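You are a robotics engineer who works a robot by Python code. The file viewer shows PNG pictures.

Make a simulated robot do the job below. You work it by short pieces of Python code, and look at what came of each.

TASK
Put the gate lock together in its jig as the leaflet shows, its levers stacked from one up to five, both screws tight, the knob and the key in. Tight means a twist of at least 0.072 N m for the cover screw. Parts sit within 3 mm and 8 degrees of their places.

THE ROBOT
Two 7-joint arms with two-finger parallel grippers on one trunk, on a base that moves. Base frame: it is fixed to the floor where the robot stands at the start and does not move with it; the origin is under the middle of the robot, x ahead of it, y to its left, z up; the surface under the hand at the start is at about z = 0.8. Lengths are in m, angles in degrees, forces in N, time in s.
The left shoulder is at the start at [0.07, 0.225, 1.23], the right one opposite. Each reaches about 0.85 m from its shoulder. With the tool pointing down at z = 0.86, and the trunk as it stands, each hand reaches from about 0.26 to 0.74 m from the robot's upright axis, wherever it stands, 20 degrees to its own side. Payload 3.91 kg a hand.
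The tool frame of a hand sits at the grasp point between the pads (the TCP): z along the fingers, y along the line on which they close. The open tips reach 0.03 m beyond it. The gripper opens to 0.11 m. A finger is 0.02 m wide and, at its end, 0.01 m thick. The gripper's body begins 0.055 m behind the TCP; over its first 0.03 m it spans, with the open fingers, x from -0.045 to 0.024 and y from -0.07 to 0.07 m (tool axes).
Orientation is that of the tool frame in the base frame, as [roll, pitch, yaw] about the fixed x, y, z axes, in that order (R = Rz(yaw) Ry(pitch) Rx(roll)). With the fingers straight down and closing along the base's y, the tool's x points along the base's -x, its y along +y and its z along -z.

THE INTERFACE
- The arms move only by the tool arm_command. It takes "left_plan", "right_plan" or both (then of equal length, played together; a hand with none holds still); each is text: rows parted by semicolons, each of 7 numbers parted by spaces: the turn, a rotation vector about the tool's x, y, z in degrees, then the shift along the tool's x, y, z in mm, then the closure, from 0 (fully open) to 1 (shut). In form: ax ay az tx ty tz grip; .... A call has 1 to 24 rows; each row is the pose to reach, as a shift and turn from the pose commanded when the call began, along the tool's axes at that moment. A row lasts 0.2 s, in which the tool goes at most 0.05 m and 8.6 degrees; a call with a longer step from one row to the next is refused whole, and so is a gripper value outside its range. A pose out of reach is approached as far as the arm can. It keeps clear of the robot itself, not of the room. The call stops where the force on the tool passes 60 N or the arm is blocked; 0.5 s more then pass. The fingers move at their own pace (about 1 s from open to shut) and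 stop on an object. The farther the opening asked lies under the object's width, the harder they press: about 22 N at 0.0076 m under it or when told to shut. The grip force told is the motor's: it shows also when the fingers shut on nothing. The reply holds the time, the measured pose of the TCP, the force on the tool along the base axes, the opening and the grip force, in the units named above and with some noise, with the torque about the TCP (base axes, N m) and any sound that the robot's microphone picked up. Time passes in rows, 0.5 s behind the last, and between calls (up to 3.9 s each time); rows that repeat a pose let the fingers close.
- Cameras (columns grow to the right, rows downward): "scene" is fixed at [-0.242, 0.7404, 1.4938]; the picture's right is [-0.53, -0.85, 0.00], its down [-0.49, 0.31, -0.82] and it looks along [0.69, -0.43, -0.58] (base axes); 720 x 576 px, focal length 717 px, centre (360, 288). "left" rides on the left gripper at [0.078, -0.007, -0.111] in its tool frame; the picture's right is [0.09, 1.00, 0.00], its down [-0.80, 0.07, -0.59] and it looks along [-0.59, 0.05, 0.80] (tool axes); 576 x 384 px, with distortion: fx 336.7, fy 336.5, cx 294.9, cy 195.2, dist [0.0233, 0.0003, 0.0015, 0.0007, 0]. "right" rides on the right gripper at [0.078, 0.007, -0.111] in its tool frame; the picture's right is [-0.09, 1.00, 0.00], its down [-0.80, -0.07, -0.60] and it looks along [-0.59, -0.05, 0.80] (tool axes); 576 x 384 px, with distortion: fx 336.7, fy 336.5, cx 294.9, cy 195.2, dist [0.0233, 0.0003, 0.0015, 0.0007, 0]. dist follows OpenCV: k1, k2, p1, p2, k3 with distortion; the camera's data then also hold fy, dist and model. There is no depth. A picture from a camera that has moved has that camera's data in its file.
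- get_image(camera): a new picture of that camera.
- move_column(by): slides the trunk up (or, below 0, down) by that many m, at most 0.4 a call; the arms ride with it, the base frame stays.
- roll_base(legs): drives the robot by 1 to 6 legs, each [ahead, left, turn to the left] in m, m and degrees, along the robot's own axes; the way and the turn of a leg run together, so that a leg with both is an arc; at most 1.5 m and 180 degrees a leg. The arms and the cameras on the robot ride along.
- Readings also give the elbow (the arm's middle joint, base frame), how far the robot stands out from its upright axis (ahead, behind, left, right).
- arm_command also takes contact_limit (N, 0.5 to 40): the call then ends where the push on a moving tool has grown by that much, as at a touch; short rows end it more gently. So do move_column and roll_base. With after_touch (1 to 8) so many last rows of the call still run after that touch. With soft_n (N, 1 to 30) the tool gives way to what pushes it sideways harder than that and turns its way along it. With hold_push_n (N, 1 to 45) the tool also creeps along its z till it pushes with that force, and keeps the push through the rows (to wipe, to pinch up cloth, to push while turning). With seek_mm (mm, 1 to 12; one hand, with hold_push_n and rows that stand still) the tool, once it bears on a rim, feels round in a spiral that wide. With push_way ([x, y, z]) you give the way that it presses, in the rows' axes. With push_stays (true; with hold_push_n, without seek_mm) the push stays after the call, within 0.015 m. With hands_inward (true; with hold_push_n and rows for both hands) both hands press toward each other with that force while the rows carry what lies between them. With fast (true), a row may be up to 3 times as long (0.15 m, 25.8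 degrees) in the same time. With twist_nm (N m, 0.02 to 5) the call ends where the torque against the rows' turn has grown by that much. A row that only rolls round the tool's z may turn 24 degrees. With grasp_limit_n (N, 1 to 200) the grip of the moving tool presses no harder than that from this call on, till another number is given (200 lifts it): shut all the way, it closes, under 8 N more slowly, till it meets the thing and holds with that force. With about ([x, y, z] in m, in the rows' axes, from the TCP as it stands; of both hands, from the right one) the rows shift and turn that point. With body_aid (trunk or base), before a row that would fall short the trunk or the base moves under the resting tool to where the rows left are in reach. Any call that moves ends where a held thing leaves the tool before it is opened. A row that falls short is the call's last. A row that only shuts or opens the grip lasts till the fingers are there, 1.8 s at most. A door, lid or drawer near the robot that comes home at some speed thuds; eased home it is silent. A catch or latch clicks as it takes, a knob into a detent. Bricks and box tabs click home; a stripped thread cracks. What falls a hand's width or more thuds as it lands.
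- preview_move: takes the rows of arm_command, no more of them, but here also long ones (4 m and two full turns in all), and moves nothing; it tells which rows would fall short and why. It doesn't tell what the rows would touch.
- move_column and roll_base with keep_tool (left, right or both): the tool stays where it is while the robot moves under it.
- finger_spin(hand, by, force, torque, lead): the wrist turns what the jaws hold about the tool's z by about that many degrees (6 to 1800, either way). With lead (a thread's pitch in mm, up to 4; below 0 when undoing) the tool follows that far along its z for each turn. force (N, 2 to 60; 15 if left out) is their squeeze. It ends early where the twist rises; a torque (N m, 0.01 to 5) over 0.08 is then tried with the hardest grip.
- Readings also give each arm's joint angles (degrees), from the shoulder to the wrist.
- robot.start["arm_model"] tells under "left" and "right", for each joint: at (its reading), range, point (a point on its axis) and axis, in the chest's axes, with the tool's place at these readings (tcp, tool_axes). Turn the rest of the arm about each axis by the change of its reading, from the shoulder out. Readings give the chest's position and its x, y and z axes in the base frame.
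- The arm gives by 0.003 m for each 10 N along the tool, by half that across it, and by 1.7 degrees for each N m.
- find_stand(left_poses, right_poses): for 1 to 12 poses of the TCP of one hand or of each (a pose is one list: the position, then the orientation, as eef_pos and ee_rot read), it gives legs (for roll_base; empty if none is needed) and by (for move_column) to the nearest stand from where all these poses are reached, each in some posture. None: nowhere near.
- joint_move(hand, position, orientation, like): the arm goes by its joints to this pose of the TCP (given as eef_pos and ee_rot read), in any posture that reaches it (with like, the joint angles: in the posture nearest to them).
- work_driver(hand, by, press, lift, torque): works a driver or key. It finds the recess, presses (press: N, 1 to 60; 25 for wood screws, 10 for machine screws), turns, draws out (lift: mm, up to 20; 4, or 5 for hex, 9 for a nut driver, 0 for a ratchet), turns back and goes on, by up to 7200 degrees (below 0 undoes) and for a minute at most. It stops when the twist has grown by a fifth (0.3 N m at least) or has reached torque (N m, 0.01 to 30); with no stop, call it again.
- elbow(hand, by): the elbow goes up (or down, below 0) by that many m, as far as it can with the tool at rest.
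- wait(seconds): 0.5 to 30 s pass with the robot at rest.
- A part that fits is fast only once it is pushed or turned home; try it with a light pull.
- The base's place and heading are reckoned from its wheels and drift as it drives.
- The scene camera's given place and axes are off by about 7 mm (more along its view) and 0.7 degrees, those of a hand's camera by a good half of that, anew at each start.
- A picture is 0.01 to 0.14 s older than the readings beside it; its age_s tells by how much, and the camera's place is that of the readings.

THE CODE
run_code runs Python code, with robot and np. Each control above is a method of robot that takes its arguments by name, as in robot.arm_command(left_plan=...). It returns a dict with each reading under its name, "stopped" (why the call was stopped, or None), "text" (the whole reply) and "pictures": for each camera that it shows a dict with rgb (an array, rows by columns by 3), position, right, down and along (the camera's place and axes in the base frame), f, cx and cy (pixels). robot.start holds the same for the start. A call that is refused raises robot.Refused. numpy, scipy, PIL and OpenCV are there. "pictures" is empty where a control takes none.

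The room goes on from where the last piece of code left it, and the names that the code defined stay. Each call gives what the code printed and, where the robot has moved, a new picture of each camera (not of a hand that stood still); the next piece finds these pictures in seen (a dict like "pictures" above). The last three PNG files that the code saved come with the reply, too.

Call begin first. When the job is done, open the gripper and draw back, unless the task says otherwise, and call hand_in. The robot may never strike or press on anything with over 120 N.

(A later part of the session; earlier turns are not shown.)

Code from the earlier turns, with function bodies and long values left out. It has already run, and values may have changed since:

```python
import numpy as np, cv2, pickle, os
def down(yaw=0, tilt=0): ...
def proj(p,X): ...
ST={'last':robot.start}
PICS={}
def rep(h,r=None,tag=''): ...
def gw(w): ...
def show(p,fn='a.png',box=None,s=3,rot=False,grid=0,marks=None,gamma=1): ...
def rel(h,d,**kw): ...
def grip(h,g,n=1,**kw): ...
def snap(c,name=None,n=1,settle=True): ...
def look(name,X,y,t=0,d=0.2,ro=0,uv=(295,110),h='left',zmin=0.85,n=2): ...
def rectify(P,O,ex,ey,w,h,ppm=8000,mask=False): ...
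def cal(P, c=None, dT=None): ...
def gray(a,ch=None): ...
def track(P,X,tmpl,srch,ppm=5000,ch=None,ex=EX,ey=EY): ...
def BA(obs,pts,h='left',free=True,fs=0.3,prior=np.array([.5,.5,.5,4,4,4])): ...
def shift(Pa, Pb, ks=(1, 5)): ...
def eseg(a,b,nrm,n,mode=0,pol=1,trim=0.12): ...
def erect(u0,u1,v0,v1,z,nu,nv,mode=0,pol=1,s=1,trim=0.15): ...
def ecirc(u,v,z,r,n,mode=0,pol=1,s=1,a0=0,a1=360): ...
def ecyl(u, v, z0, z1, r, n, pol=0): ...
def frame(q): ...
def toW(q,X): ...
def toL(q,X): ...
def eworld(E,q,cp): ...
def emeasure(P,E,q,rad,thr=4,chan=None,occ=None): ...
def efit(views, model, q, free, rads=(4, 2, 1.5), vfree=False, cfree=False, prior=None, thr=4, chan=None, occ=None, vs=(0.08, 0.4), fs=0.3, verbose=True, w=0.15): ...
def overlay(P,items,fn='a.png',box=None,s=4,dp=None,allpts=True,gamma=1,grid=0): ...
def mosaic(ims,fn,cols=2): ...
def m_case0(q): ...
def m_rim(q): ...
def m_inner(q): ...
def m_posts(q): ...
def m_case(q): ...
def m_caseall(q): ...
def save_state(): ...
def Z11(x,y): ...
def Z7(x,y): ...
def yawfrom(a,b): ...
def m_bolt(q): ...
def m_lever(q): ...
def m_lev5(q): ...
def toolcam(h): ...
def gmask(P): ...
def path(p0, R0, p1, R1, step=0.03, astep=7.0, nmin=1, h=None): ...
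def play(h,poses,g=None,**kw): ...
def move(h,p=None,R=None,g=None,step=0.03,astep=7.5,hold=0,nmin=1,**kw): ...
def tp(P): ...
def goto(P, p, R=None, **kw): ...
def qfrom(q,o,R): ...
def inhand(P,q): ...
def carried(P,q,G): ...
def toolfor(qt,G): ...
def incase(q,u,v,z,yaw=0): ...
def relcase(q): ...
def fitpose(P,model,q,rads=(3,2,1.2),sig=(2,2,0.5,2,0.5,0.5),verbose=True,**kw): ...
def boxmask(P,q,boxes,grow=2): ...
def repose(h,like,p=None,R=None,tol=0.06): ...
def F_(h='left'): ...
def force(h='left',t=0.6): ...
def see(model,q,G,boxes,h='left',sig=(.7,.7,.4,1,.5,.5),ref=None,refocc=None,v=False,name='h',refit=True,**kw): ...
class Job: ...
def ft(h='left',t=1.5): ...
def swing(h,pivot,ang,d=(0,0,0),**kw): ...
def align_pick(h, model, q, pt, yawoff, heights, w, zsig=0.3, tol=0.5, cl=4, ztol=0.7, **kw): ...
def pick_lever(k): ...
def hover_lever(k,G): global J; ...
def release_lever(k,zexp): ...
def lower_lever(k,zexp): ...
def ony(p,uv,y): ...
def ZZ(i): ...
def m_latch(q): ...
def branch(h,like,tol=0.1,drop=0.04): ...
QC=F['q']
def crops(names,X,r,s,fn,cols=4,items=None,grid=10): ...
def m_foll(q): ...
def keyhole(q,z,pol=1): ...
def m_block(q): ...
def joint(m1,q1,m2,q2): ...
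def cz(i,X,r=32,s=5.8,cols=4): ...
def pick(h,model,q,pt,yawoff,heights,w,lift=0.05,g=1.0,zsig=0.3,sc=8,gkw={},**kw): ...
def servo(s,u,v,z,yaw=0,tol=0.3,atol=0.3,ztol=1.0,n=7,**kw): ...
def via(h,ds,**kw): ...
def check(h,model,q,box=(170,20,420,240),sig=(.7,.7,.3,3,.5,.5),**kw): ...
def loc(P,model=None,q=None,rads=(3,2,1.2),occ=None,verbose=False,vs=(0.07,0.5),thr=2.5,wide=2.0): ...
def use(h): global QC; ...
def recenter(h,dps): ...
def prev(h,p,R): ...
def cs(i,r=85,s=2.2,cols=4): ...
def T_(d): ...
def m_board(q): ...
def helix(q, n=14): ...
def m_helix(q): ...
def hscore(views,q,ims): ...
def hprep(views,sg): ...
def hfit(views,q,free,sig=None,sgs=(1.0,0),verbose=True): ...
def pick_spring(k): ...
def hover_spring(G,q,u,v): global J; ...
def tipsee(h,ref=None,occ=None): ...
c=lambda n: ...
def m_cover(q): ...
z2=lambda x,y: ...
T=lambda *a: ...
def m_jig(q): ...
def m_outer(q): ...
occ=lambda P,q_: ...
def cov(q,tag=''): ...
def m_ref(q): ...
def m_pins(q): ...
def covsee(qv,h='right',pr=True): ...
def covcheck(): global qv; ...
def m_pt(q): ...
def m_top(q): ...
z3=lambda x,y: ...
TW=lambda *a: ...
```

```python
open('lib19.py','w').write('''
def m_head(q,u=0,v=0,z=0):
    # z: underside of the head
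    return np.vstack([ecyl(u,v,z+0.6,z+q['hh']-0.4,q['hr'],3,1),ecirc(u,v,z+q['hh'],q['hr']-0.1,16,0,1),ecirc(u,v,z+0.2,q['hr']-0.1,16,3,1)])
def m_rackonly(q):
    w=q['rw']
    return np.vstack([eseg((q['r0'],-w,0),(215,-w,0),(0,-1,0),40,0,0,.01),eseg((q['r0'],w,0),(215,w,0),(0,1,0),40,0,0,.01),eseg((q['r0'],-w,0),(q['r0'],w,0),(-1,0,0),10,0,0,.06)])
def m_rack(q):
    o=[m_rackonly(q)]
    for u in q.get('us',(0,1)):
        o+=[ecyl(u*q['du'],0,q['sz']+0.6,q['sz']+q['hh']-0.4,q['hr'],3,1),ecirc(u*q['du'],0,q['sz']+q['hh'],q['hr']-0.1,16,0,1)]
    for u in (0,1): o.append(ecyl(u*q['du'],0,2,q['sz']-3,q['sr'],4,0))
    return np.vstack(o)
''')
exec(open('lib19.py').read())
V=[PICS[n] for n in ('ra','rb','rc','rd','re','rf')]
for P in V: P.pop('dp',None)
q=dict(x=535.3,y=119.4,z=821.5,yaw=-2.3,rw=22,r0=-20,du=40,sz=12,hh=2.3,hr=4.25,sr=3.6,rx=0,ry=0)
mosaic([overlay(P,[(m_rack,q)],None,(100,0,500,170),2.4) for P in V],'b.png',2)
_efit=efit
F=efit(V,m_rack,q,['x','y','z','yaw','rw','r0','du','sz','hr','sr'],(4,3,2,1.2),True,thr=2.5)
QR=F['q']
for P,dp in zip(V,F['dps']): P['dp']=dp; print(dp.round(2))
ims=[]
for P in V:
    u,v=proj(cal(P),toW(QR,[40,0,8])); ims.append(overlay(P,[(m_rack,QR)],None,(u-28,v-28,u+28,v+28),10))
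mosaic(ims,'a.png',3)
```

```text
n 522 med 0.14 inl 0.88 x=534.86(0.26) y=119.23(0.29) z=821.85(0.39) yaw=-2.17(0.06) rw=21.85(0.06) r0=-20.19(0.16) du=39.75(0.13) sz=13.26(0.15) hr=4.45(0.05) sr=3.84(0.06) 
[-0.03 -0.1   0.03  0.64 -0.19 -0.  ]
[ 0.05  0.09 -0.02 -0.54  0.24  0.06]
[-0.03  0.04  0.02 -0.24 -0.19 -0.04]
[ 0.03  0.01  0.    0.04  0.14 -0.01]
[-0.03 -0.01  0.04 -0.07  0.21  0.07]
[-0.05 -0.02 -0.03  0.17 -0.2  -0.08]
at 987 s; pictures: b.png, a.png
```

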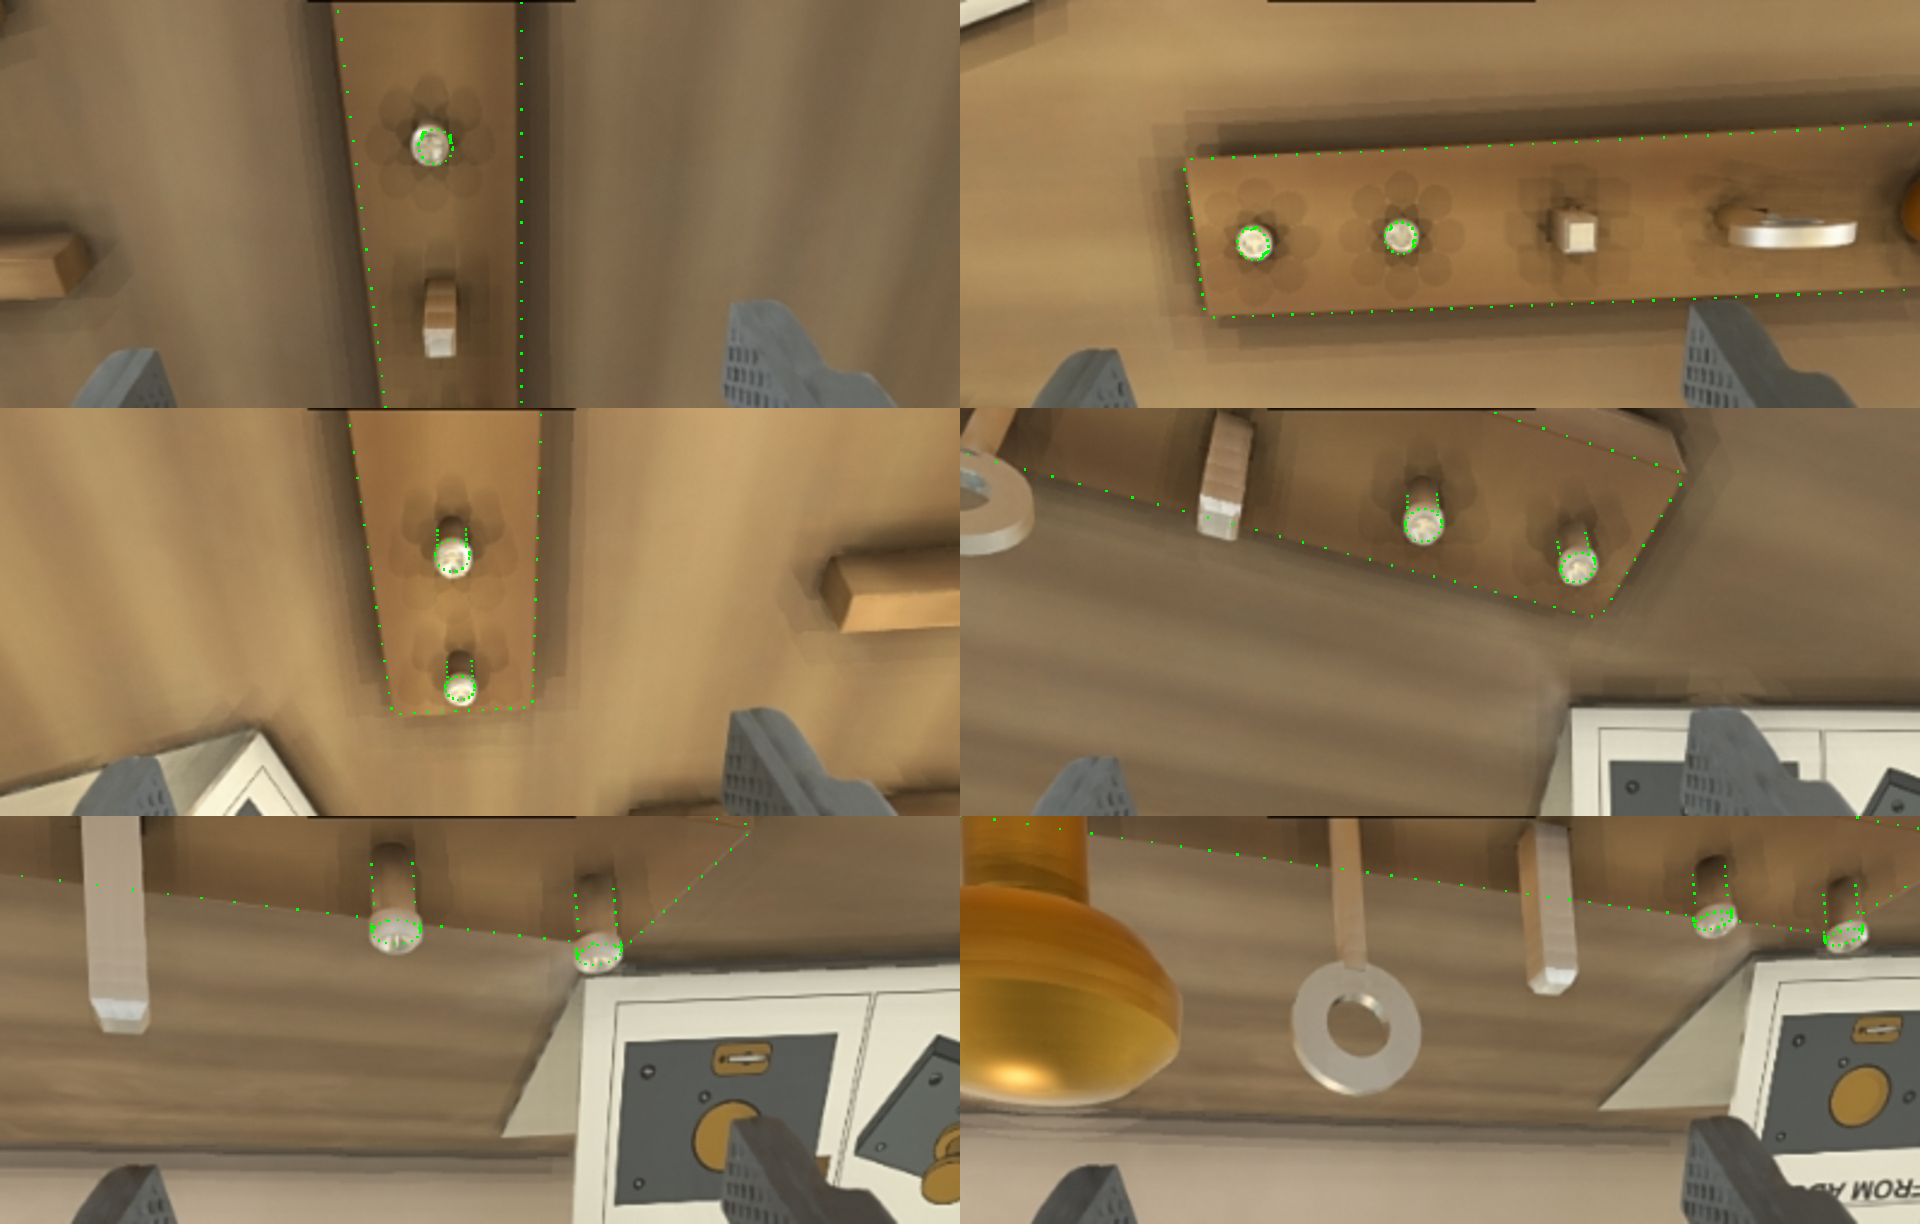

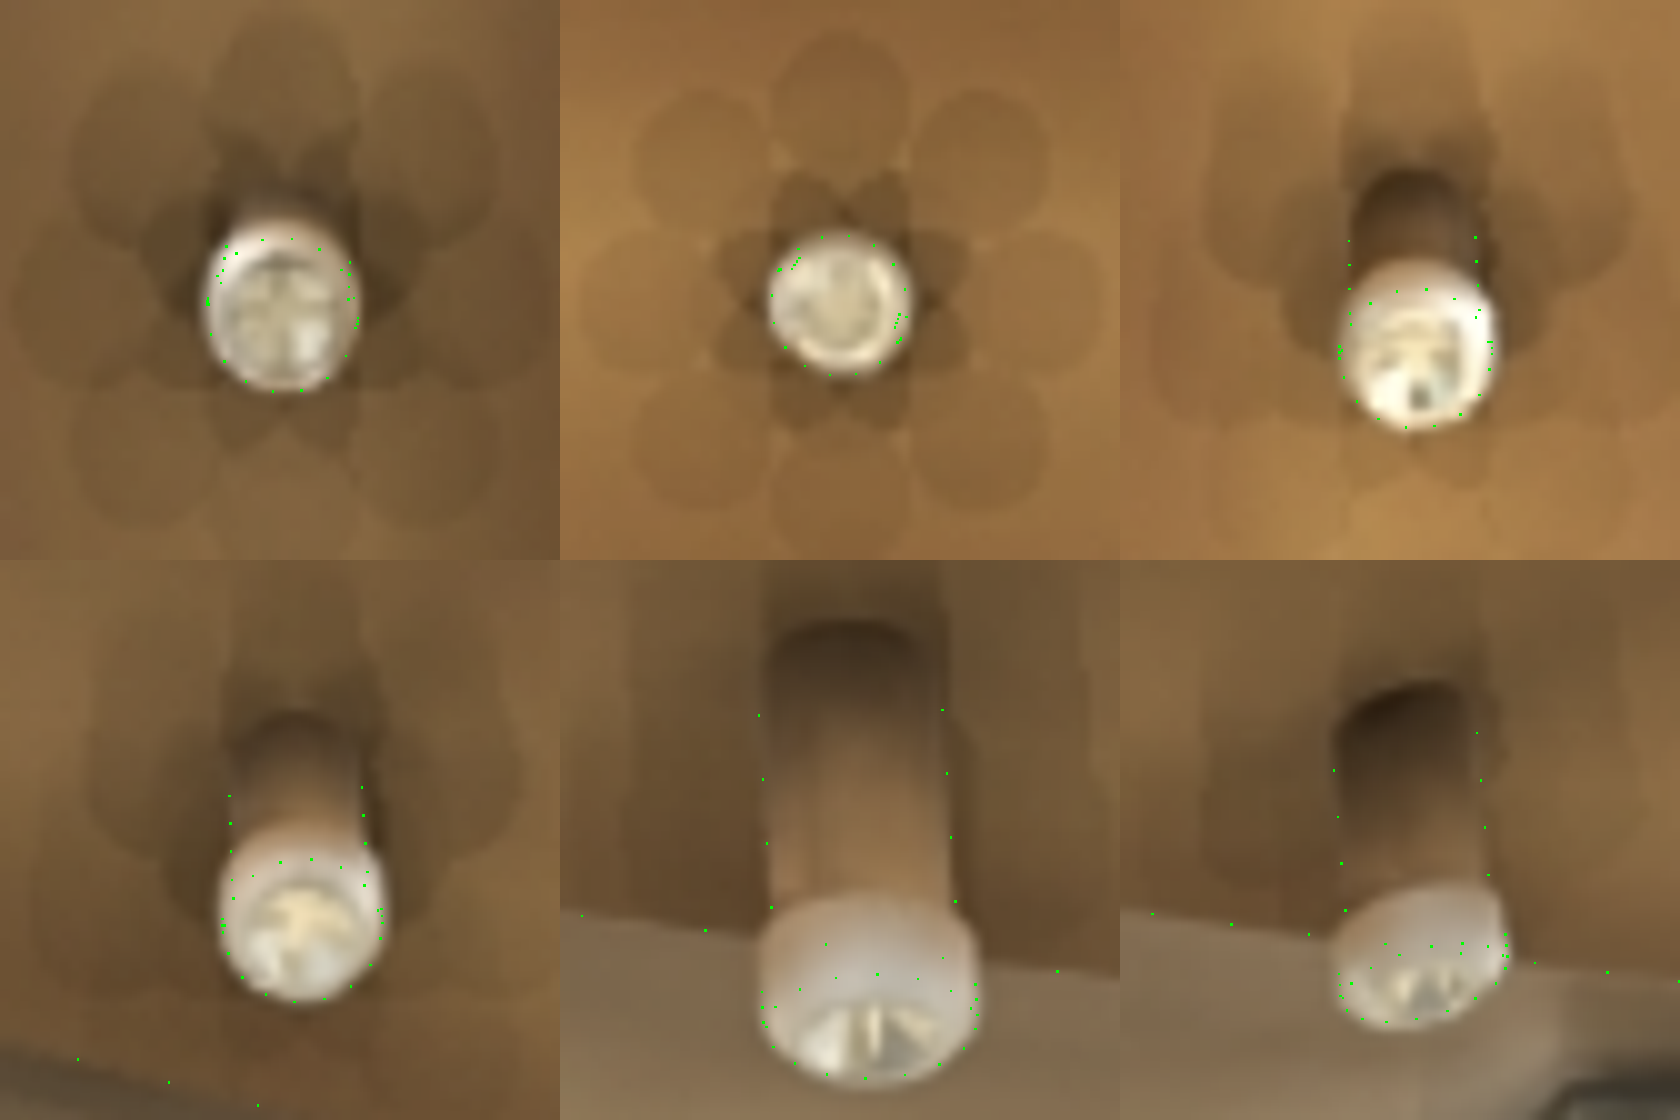

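```python
QR.update(sz=11.8,hh=3.8)
def m_rack(q):
    o=[m_rackonly(q)]
    for u in q.get('us',(0,1)):
        o+=[ecyl(u*q['du'],0,q['sz']+0.8,q['sz']+q['hh']-0.6,q['hr'],3,1),ecirc(u*q['du'],0,q['sz']+q['hh'],q['hr']-0.1,24,0,1)]
    for u in (0,1): o.append(ecyl(u*q['du'],0,2,q['sz']-3,q['sr'],4,0))
    return np.vstack(o)
move('right',[0.50,0.06,0.97],down(60))
move('right',[0.53,0.10,0.95],down(170))
move('right',[0.535,0.119,0.92],down(268),g=gw(0.018))
P,q,ok=align_pick('right',m_rack,QR,(0,0,12.8),270,(25,8,0),0.018,zsig=0.3,tol=0.35,ztol=0.35,thr=2.5)
print(ok); overlay(P,[(m_rack,q)],'a.png',(170,60,420,260),6)
print(ST['last']['right_joint angles'])
```

```text
tips [-0.35 -0.74 23.58] yaw -0.18 obj 534.8 120.6 821.9 -2.3 [-0.4 -0.6 -0.1]
  tips [1.81 0.81 8.11] yaw -0.19 obj 535.2 121.6 821.8 -2.2 [ 0.4 -0.1 -0.3]
  tips [ 2.42 -0.27  9.28] yaw -0.02 obj 535.3 121.8 821.8 -1.9 [-0.1 -0.5 -0.2]
  tips [-3.01  0.08  6.64] yaw 0.34 obj 535.6 121.0 821.8 -2.2 [-0.5 -1.2 -0.4]
  tips [ 0.78 -0.09  1.74] yaw -0.10 obj 535.6 120.5 821.9 -2.3 [ 0.3  0.2 -0.2]
  tips [-0.49 -0.09 -0.97] yaw -0.10 obj 535.5 121.1 821.8 -2.3 [-0.8  0.  -0.6]
  tips [ 1.14  0.46 -0.56] yaw -0.09 obj 534.1 120.3 821.8 -2.3 [-0.5 -0.6  0.9]
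True
[88.5, 27.8, -125.7, 94.0, -53.3, -3.8, -112.2]
at 1005 s; pictures: scene, right, a.png
```

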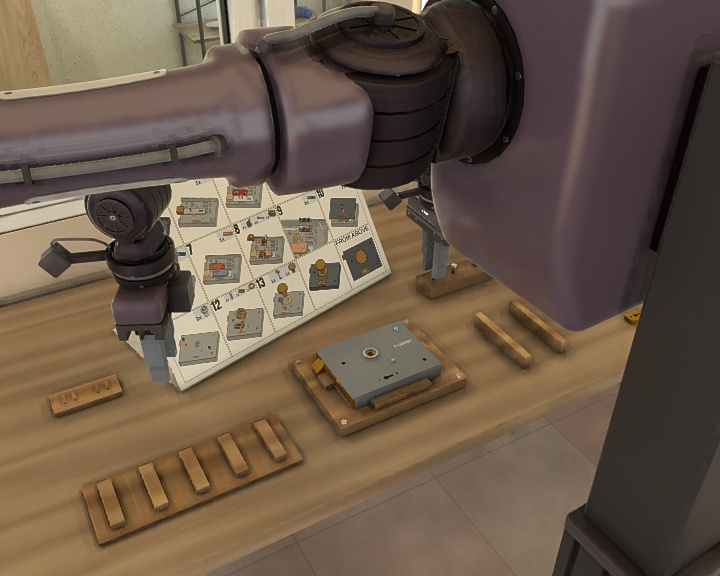

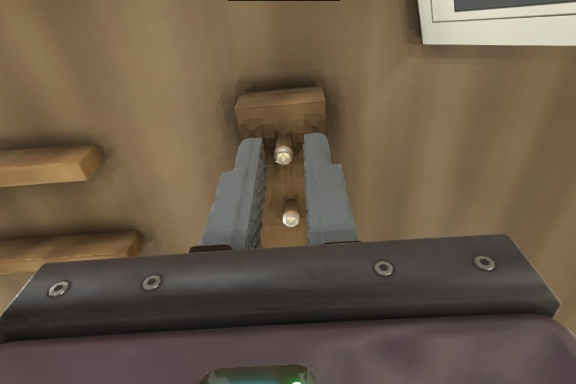

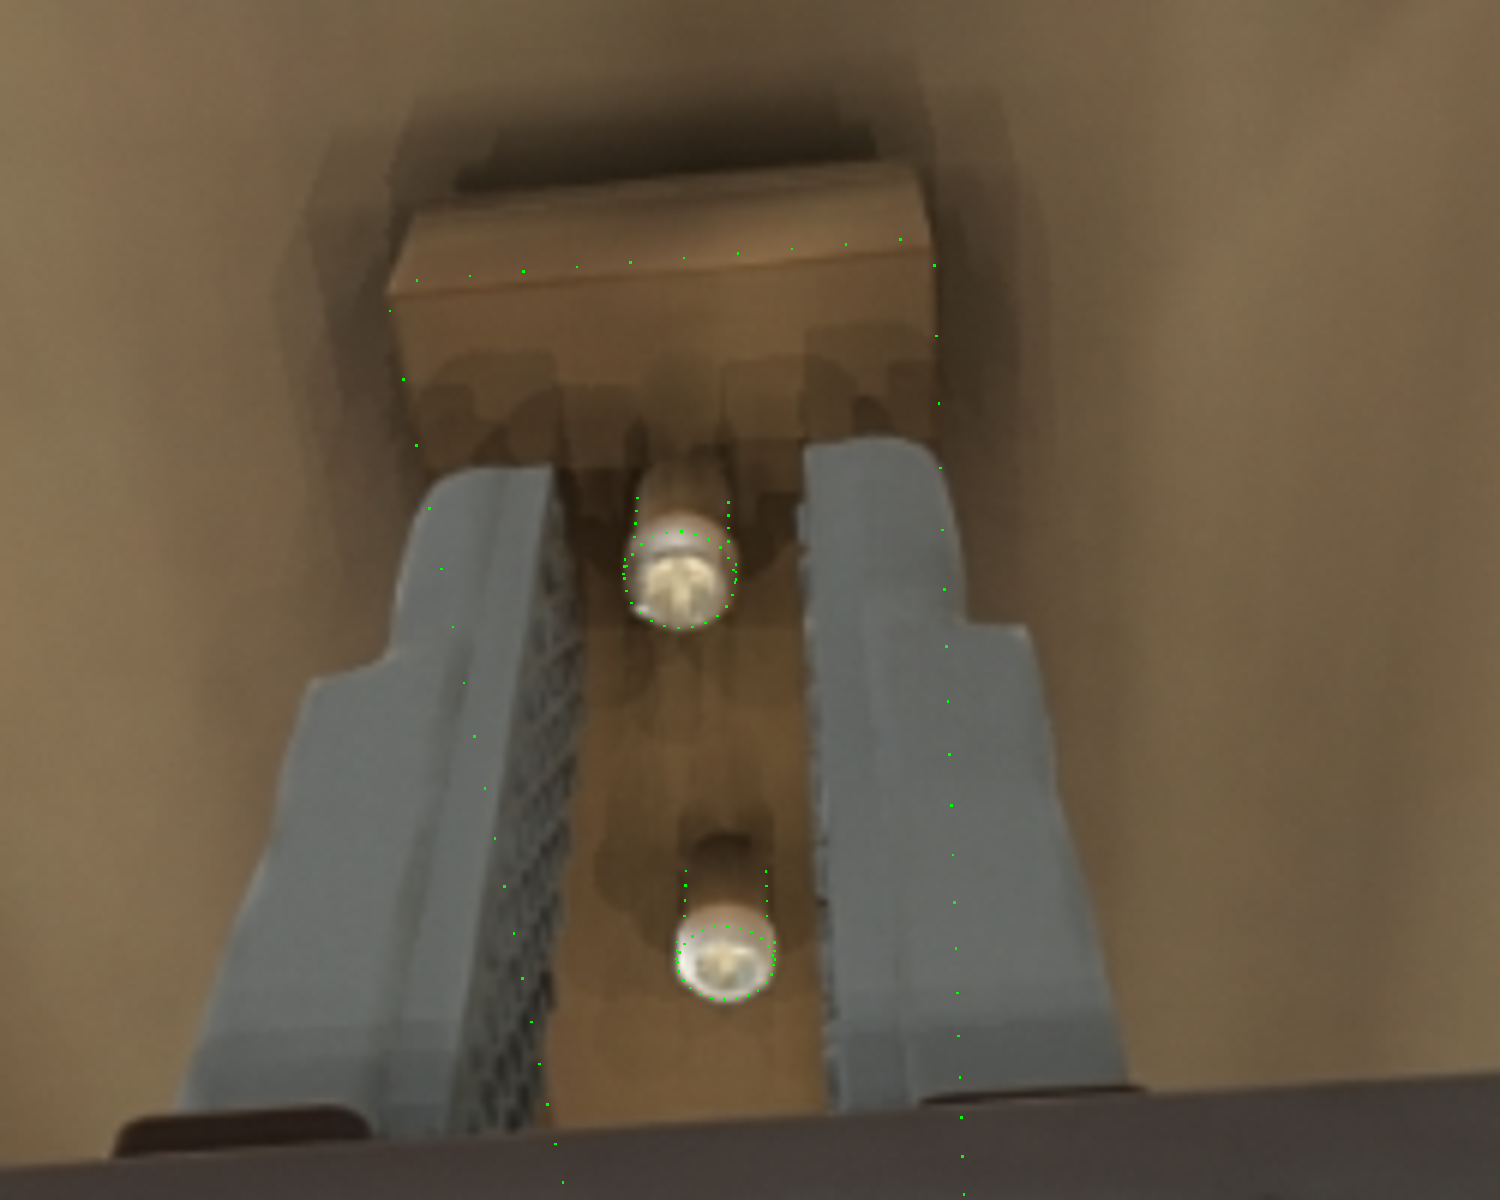

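```python
def eworld(E,q,cp):
    o,R=frame(q); X=o+E[:,:3]@R.T/1000; T=E[:,3:6]@R.T; N=E[:,6:9]@R.T
    c=E[:,9]==2
    if c.any():
        n=np.cross(T[c],X[c]-cp); n/=np.linalg.norm(n,axis=1)[:,None]; n*=E[c,6][:,None]
        X[c]+=n*E[c,7][:,None]/1000; N[c]=n
    return X,T,N
src=open('lib7.py').read()
a=src.index('def emeasure'); b=src.index('def efit')
new=src[a:b].replace("ok=((X-cp)@P['along']>0.03)&((E[:,9]>=1)|((V*N).sum(1)<0.02))","vn=(V*N).sum(1); ok=((X-cp)@P['along']>0.03)&np.where(E[:,9]==3,vn>0.05,(E[:,9]>=1)|(vn<0.02))")
assert new!=src[a:b]
open('lib19.py','a').write(new); exec(new)
s='''
def m_head(q,u=0,v=0,z=0):
    return np.vstack([ecyl(u,v,z+1.2,z+q['hh']-1.0,q['hr'],3,1),ecirc(u,v,z+q['hh'],q['hr']-0.1,24,0,1),ecirc(u,v,z+q['hb'],q['hr']-0.1,24,3,q.get('hp',1))])
def m_rack(q):
    o=[m_rackonly(q),eseg((q['r0'],-q['rw'],0),(q['r0'],q['rw'],0),(-1,0,0),10,3,-1,.06)]
    for u in q.get('us',(0,1)): o.append(m_head(q,u*q['du'],0,q['sz']))
    for u in (0,1): o.append(ecyl(u*q['du'],0,2,q['sz']-3,q['sr'],4,0))
    return np.vstack(o)
'''
open('lib19.py','a').write(s); exec(s)
PICS['rg']=PICS['h']
V=[PICS[n] for n in ('ra','rb','rc','rd','re','rf','rg')]
F=efit(V,m_rack,dict(QR,hb=0),['x','y','z','yaw','rw','r0','du','sz','hh','hr','sr'],(2.5,2,1.2),True,thr=2.5,vs=(0.08,0.6))
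QR=F['q']
for P,dp in zip(V,F['dps']): P['dp']=dp; print(dp.round(2))
P=PICS['rg']; print(toL(QR,tp(P)[0]+tp(P)[1][:,2]*.03))
overlay(P,[(m_rack,QR)],'a.png',(200,70,380,240),7)
```

```text
n 768 med 0.15 inl 0.88 x=534.76(0.29) y=119.38(0.29) z=821.82(0.45) yaw=-2.19(0.05) rw=21.83(0.06) r0=-19.95(0.12) du=39.83(0.11) sz=12.08(0.12) hh=3.31(0.13) hr=4.46(0.04) sr=3.84(0.06) 
[-0.01 -0.05  0.01  0.73 -0.21 -0.1 ]
[ 0.03  0.06 -0.04 -0.76  0.34 -0.05]
[-0.03  0.03  0.02 -0.4  -0.34 -0.08]
[ 0.02  0.02 -0.    0.06  0.29 -0.24]
[-0.03 -0.01  0.05 -0.41  0.26  0.11]
[-0.05 -0.01 -0.    0.16 -0.11 -0.2 ]
[-0.02 -0.02  0.04  0.64 -0.21  0.56]
[ 0.3695  0.619  12.8208]
at 1005 s; pictures: a.png
```

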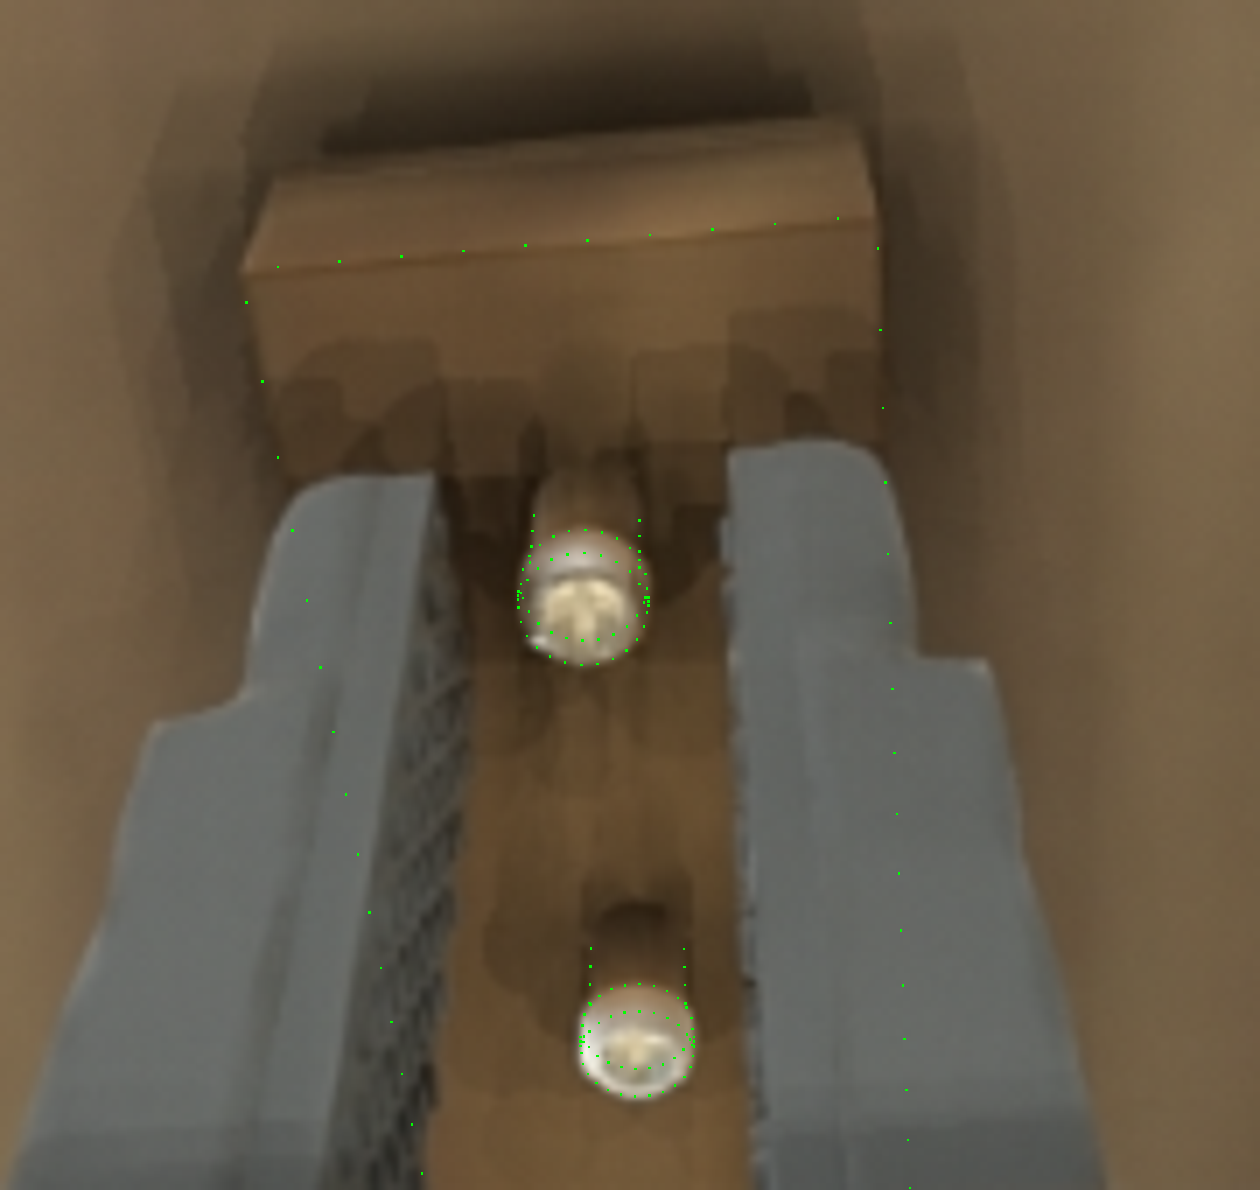

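```python
def tipsat(model,q,h='right',vs=(0.06,0.9),pr=True,wide=2.0,occ=None):
    P=snap(h,'h',2); F=loc(P,model=model,q=q,vs=vs,wide=wide,occ=occ); p,R=tp(P); e=toL(q,p+R[:,2]*.03)
    if pr: print('  tips',e.round(2),'lean',(frame(q)[1].T@R[:,2])[:2].round(4)*57.3,'n',len(F['res']),'%.2f'%np.mean(F['res']<.5),P['dp'][3:].round(1),F_(h))
    return P,e
def trim(model,q,t,tol=(0.3,0.3,0.35),n=6,h='right',P=None,e=None,gain=0.85,cl=4,**kw):
    if P is None: P,e=tipsat(model,q,h,**kw)
    for i in range(n):
        d=np.array(t)-e
        if (np.abs(d)<tol).all(): return P,e,True
        d=np.where(np.abs(d)<np.array(tol)*0.5,0,d*gain)
        r=rel(h,frame(q)[1]@d/1000,step=0.002,hold=1,contact_limit=cl)
        P,e=tipsat(model,q,h,**kw)
        if r['stopped']: print('stopped'); return P,e,False
    return P,e,bool((np.abs(np.array(t)-e)<tol).all())
P,e,ok=trim(m_rack,QR,(0,0,12.8),(0.35,0.3,0.4)); print(ok)
```

```text
tips [ 0.24  0.61 12.99] lean [-0.2578  0.1089] n 85 0.94 [ 0.8 -0.2  0.8] [-0.2  0.8  0.6]
  tips [ 0.11  0.16 13.18] lean [-0.2464  0.1089] n 89 0.94 [ 0.5 -0.7  1.2] [-0.5 -1.1  0. ]
True
at 1007 s; pictures: scene
```

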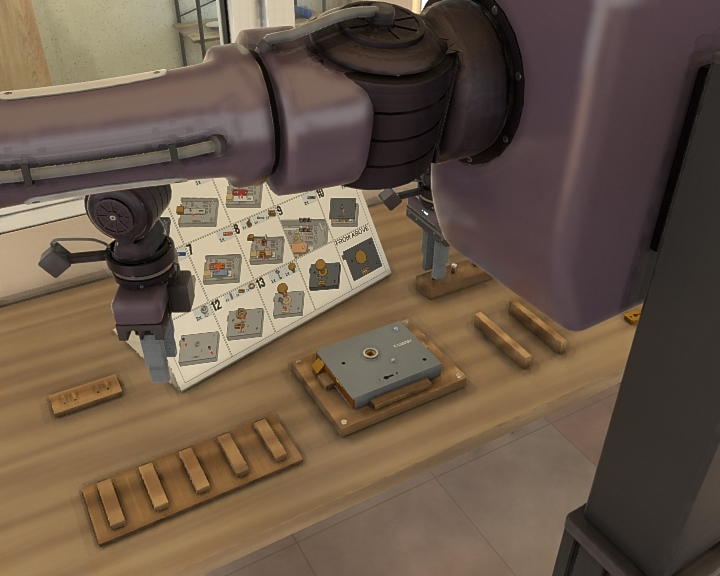

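```python
Gs=inhand(P,dict(QR,**dict(zip('xyz',toW(QR,[0,0,QR['sz']])*1000)))); print(Gs[0]*1000)
grip('right',1.0,6); rep('right')
P1=snap('right','s_a',2)
r=rel('right',[0,0,0.004],step=0.001,contact_limit=4); rep('right')
P2=snap('right','s_b',2)
if not r['stopped']:
    r=rel('right',[0,0,0.016],step=0.002,contact_limit=4); rep('right')
P3=snap('right','s_c',3)
mosaic([show(P,None,(245,110,325,190),7.5) for P in (P1,P2,P3)],'a.png',3)
```

```text
[ 0.1056 -0.1613 31.1012]
 right pos [0.5336, 0.1211, 0.8646] rot [179.9, -0.3, 87.9] F [-0.3, -0.5, 0.4] T [-0.05, 0.0, 0.0] w 0.0079 gf 22.1 stop None {}
 right pos [0.5335, 0.1221, 0.8673] rot [179.9, -0.3, 87.9] F [1.3, 1.3, -0.1] T [-0.02, -0.01, 0.01] w 0.0079 gf 22.2 stop None {}
 right pos [0.5338, 0.1218, 0.8838] rot [180.0, -0.3, 87.9] F [1.4, 0.3, 0.2] T [-0.03, 0.0, 0.01] w 0.0079 gf 21.9 stop None {}
at 1013 s; pictures: scene, right, a.png
```

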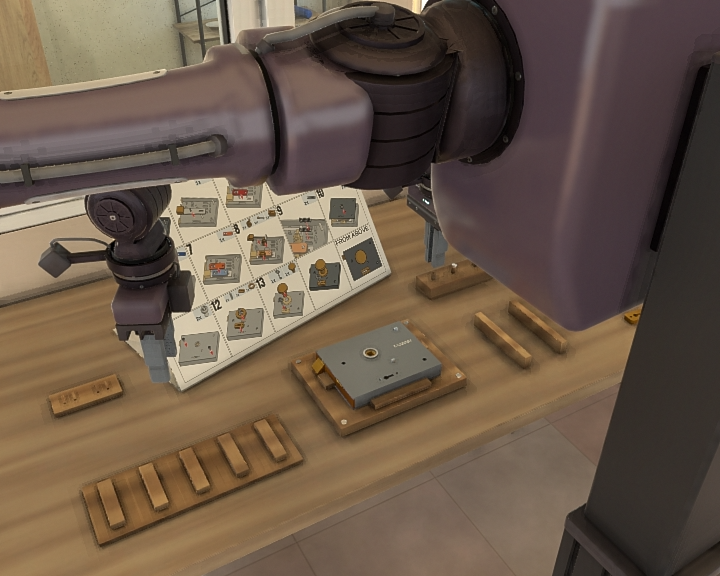

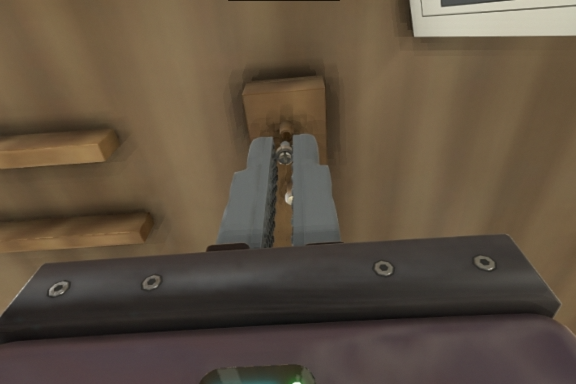

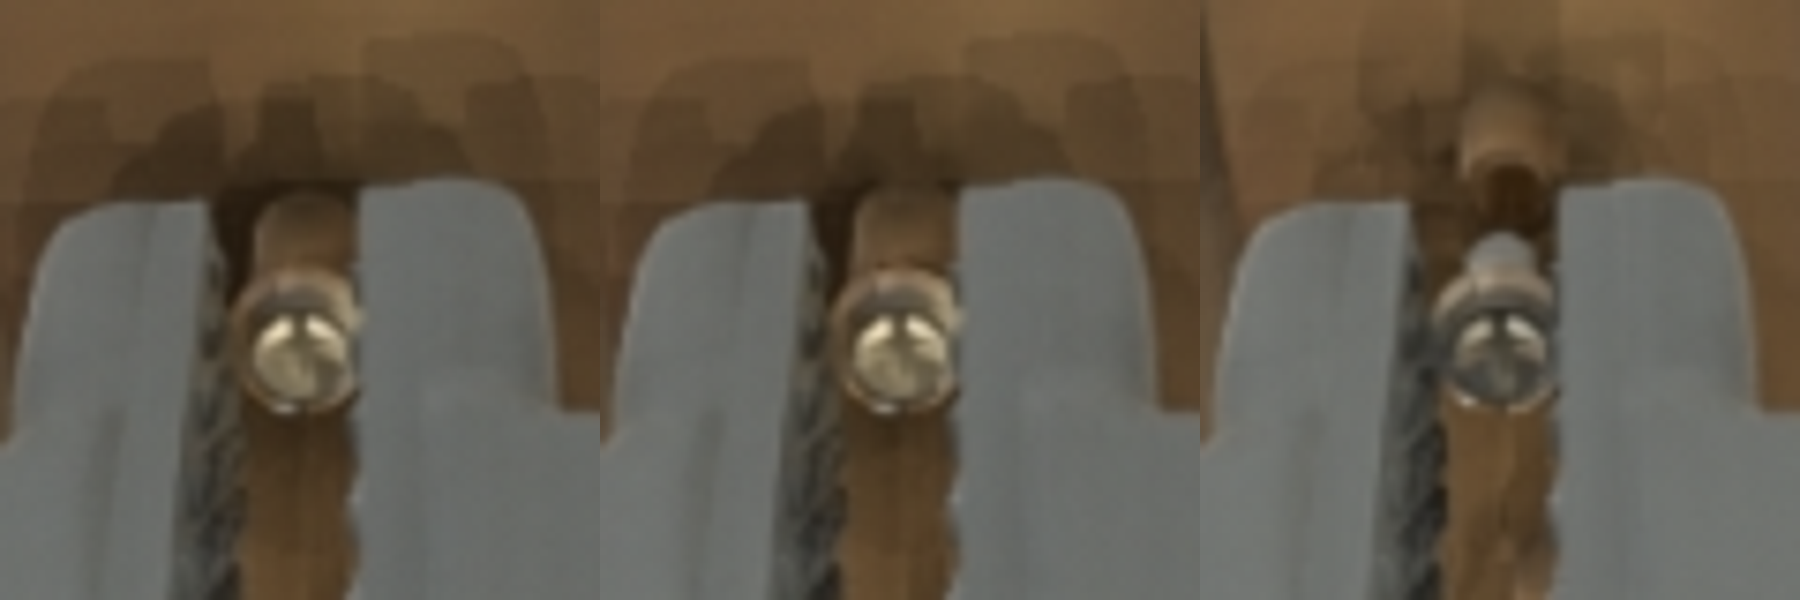

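```python
s='''
def m_screw(q):
    L=q['len']; r=q['tr']
    return np.vstack([m_head(q),ecyl(0,0,-L+0.5,-3.5,r,4,q.get('tp',0)),ecirc(0,0,-L,r-0.1,20,3,q.get('tp',0))])
'''
open('lib19.py','a').write(s); exec(s)
QSC=dict(hr=QR['hr'],hh=QR['hh'],hb=0,len=8,tr=2.4,x=0,y=0,z=0,yaw=0)
rel('right',[0,0,0.02])
P=snap('right','h',1); qs=carried(P,QSC,Gs)
p,R=toolfor(incase(qs,54,-36,25),Gs)
move('right',[p[0],p[1],0.905],R,step=0.025)
goto(snap('right','h',1),p,R,step=0.01,hold=1)
P=snap('right','h',4); loc(P,model=m_top,verbose=True); qs=carried(P,QSC,Gs); print(relcase(qs))
F=efit([P],m_screw,qs,['len','tr'],(2,1.2),thr=2.5)
mosaic([overlay(P,[(m_screw,F['q'])],None,(260,125,310,175),16),show(P,None,(260,125,310,175),16)],'a.png',2)
overlay(P,[(m_top,QC)],'b.png',(0,0,576,260),2.8)
```

```text
loc n 152 med 0.15 inl 0.90 [ 0.02 -0.02  0.03  1.17  0.02 -0.12]
[ 54.31 -35.67  24.69  -0.12  -0.08  -0.12]
n 20 med 0.25 inl 0.95 len=9.18(0.68) tr=2.14(0.23)
at 1018 s; pictures: scene, right, a.png, b.png
```

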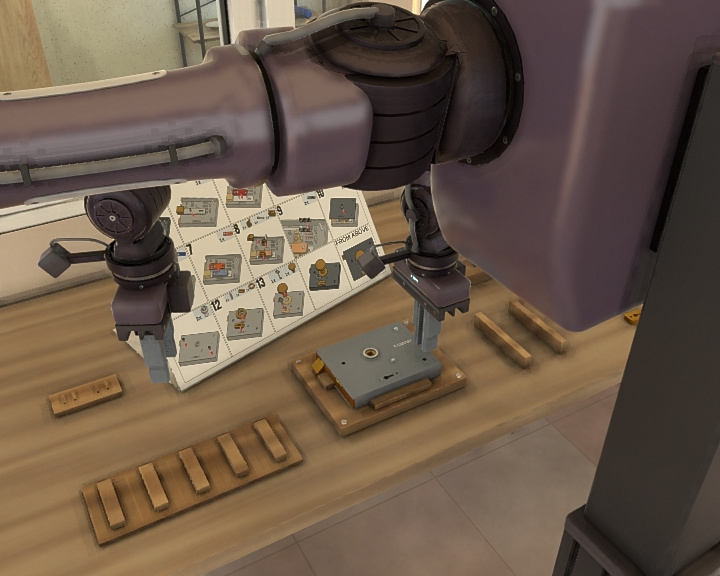

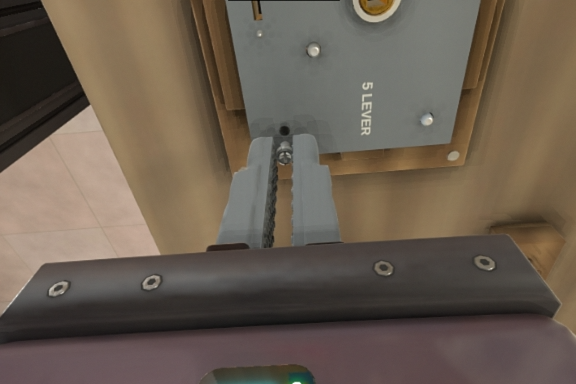

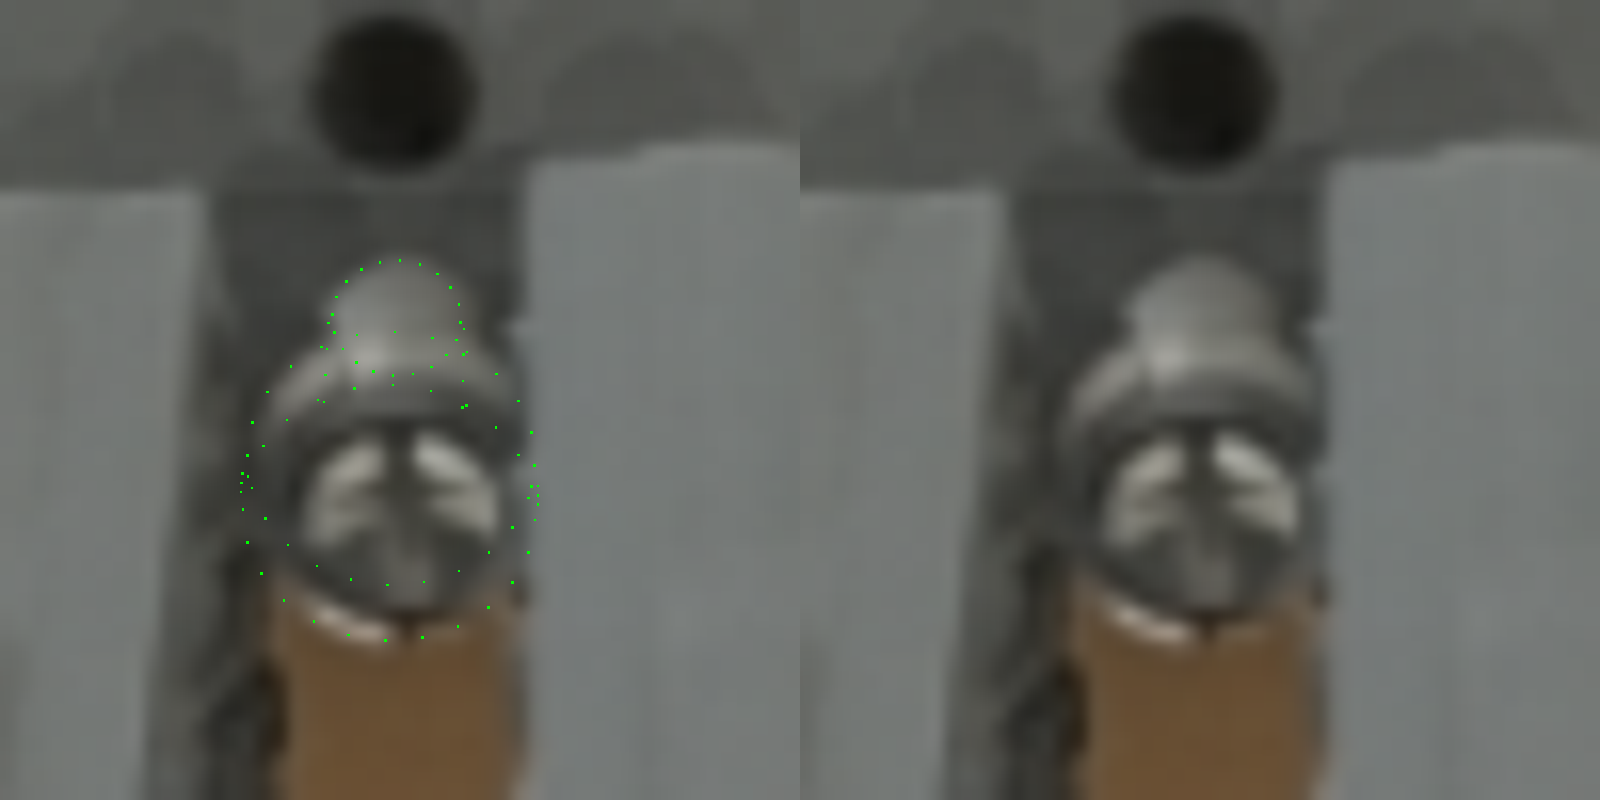

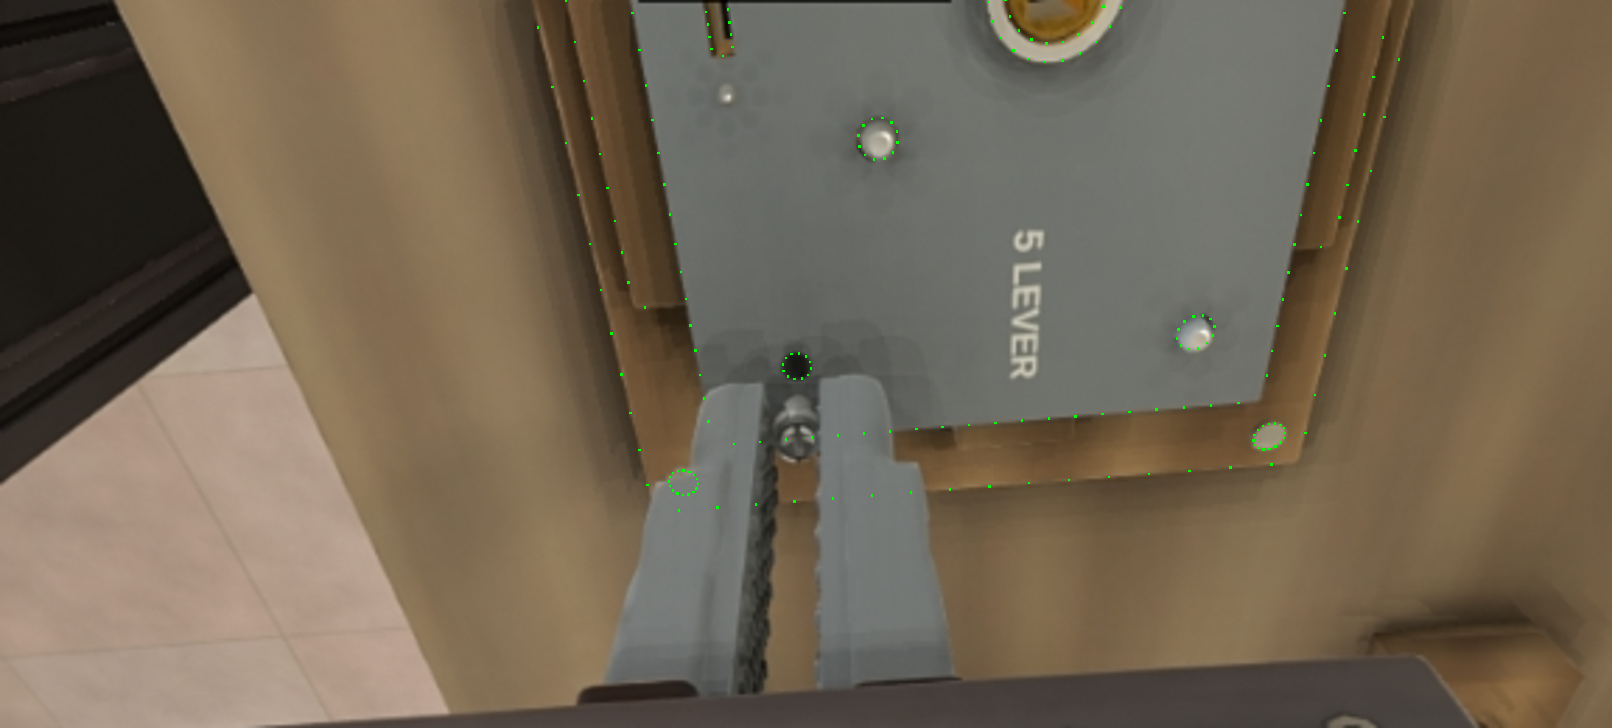

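```python
Gs=(np.array([0.0001,0,Gs[0][2]]),Gs[1])
def lean_fix(h,P,q=None):
    # set the tool upright, keeping its yaw
    p,R=tp(P); yaw=np.degrees(np.arctan2(-R[0,1],R[1,1])); return down(yaw)
use('right')
P,e=tipsat(m_top,QC)
goto(P,toW(QC,[54,-36,30+12]),lean_fix('right',P),step=0.004,hold=1)
P,e,ok=trim(m_top,QC,(54,-36,12),(0.22,0.22,0.8),n=8,vs=(0.06,0.6)); print(ok)
show(P,'a.png',(255,115,315,175),12)
```

```text
tips [ 54.42 -35.38  25.89] lean [-0.1203 -0.0057] n 153 0.90 [ 1.4  0.1 -0. ] [-1.1 -0.2  0.9]
  tips [ 53.44 -35.67  12.71] lean [-0.0859 -0.0172] n 142 0.92 [-0.  -0.5 -0. ] [ 0.5  0.9 -0.9]
  tips [ 53.26 -35.72  11.12] lean [-0.1834 -0.0458] n 142 0.89 [-0.4 -0.2  0.4] [-1.   0.2 -0.3]
  tips [ 53.27 -35.44  12.3 ] lean [-0.1318  0.0115] n 146 0.87 [-0.5 -0.3  0.3] [0.4 0.1 0.1]
  tips [ 54.49 -36.28  12.71] lean [-0.1547 -0.0057] n 146 0.85 [ 1.1 -0.2  0.3] [ 0.4  0.6 -0.9]
  tips [ 54.13 -36.48  12.14] lean [-0.1948 -0.0286] n 143 0.87 [ 0.7  0.3 -0.4] [ 0.   0.2 -1. ]
  tips [ 54.25 -36.    12.37] lean [-0.1891 -0.0344] n 148 0.87 [ 0.1  0.3 -0. ] [ 0.1 -0.7  0. ]
  tips [ 54.24 -36.07  12.34] lean [-0.1891 -0.0401] n 145 0.88 [ 0.   0.3 -0. ] [-0.2  0.2  0.2]
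  tips [ 54.23 -36.07  12.35] lean [-0.1891 -0.0401] n 146 0.86 [ 0.1  0.3 -0. ] [-0.6  0.5 -0.3]
  tips [ 54.25 -36.07  12.34] lean [-0.1891 -0.0401] n 145 0.87 [ 0.1  0.3 -0. ] [ 0.2  0.6 -0.1]
False
at 1029 s; pictures: scene, right, a.png
```

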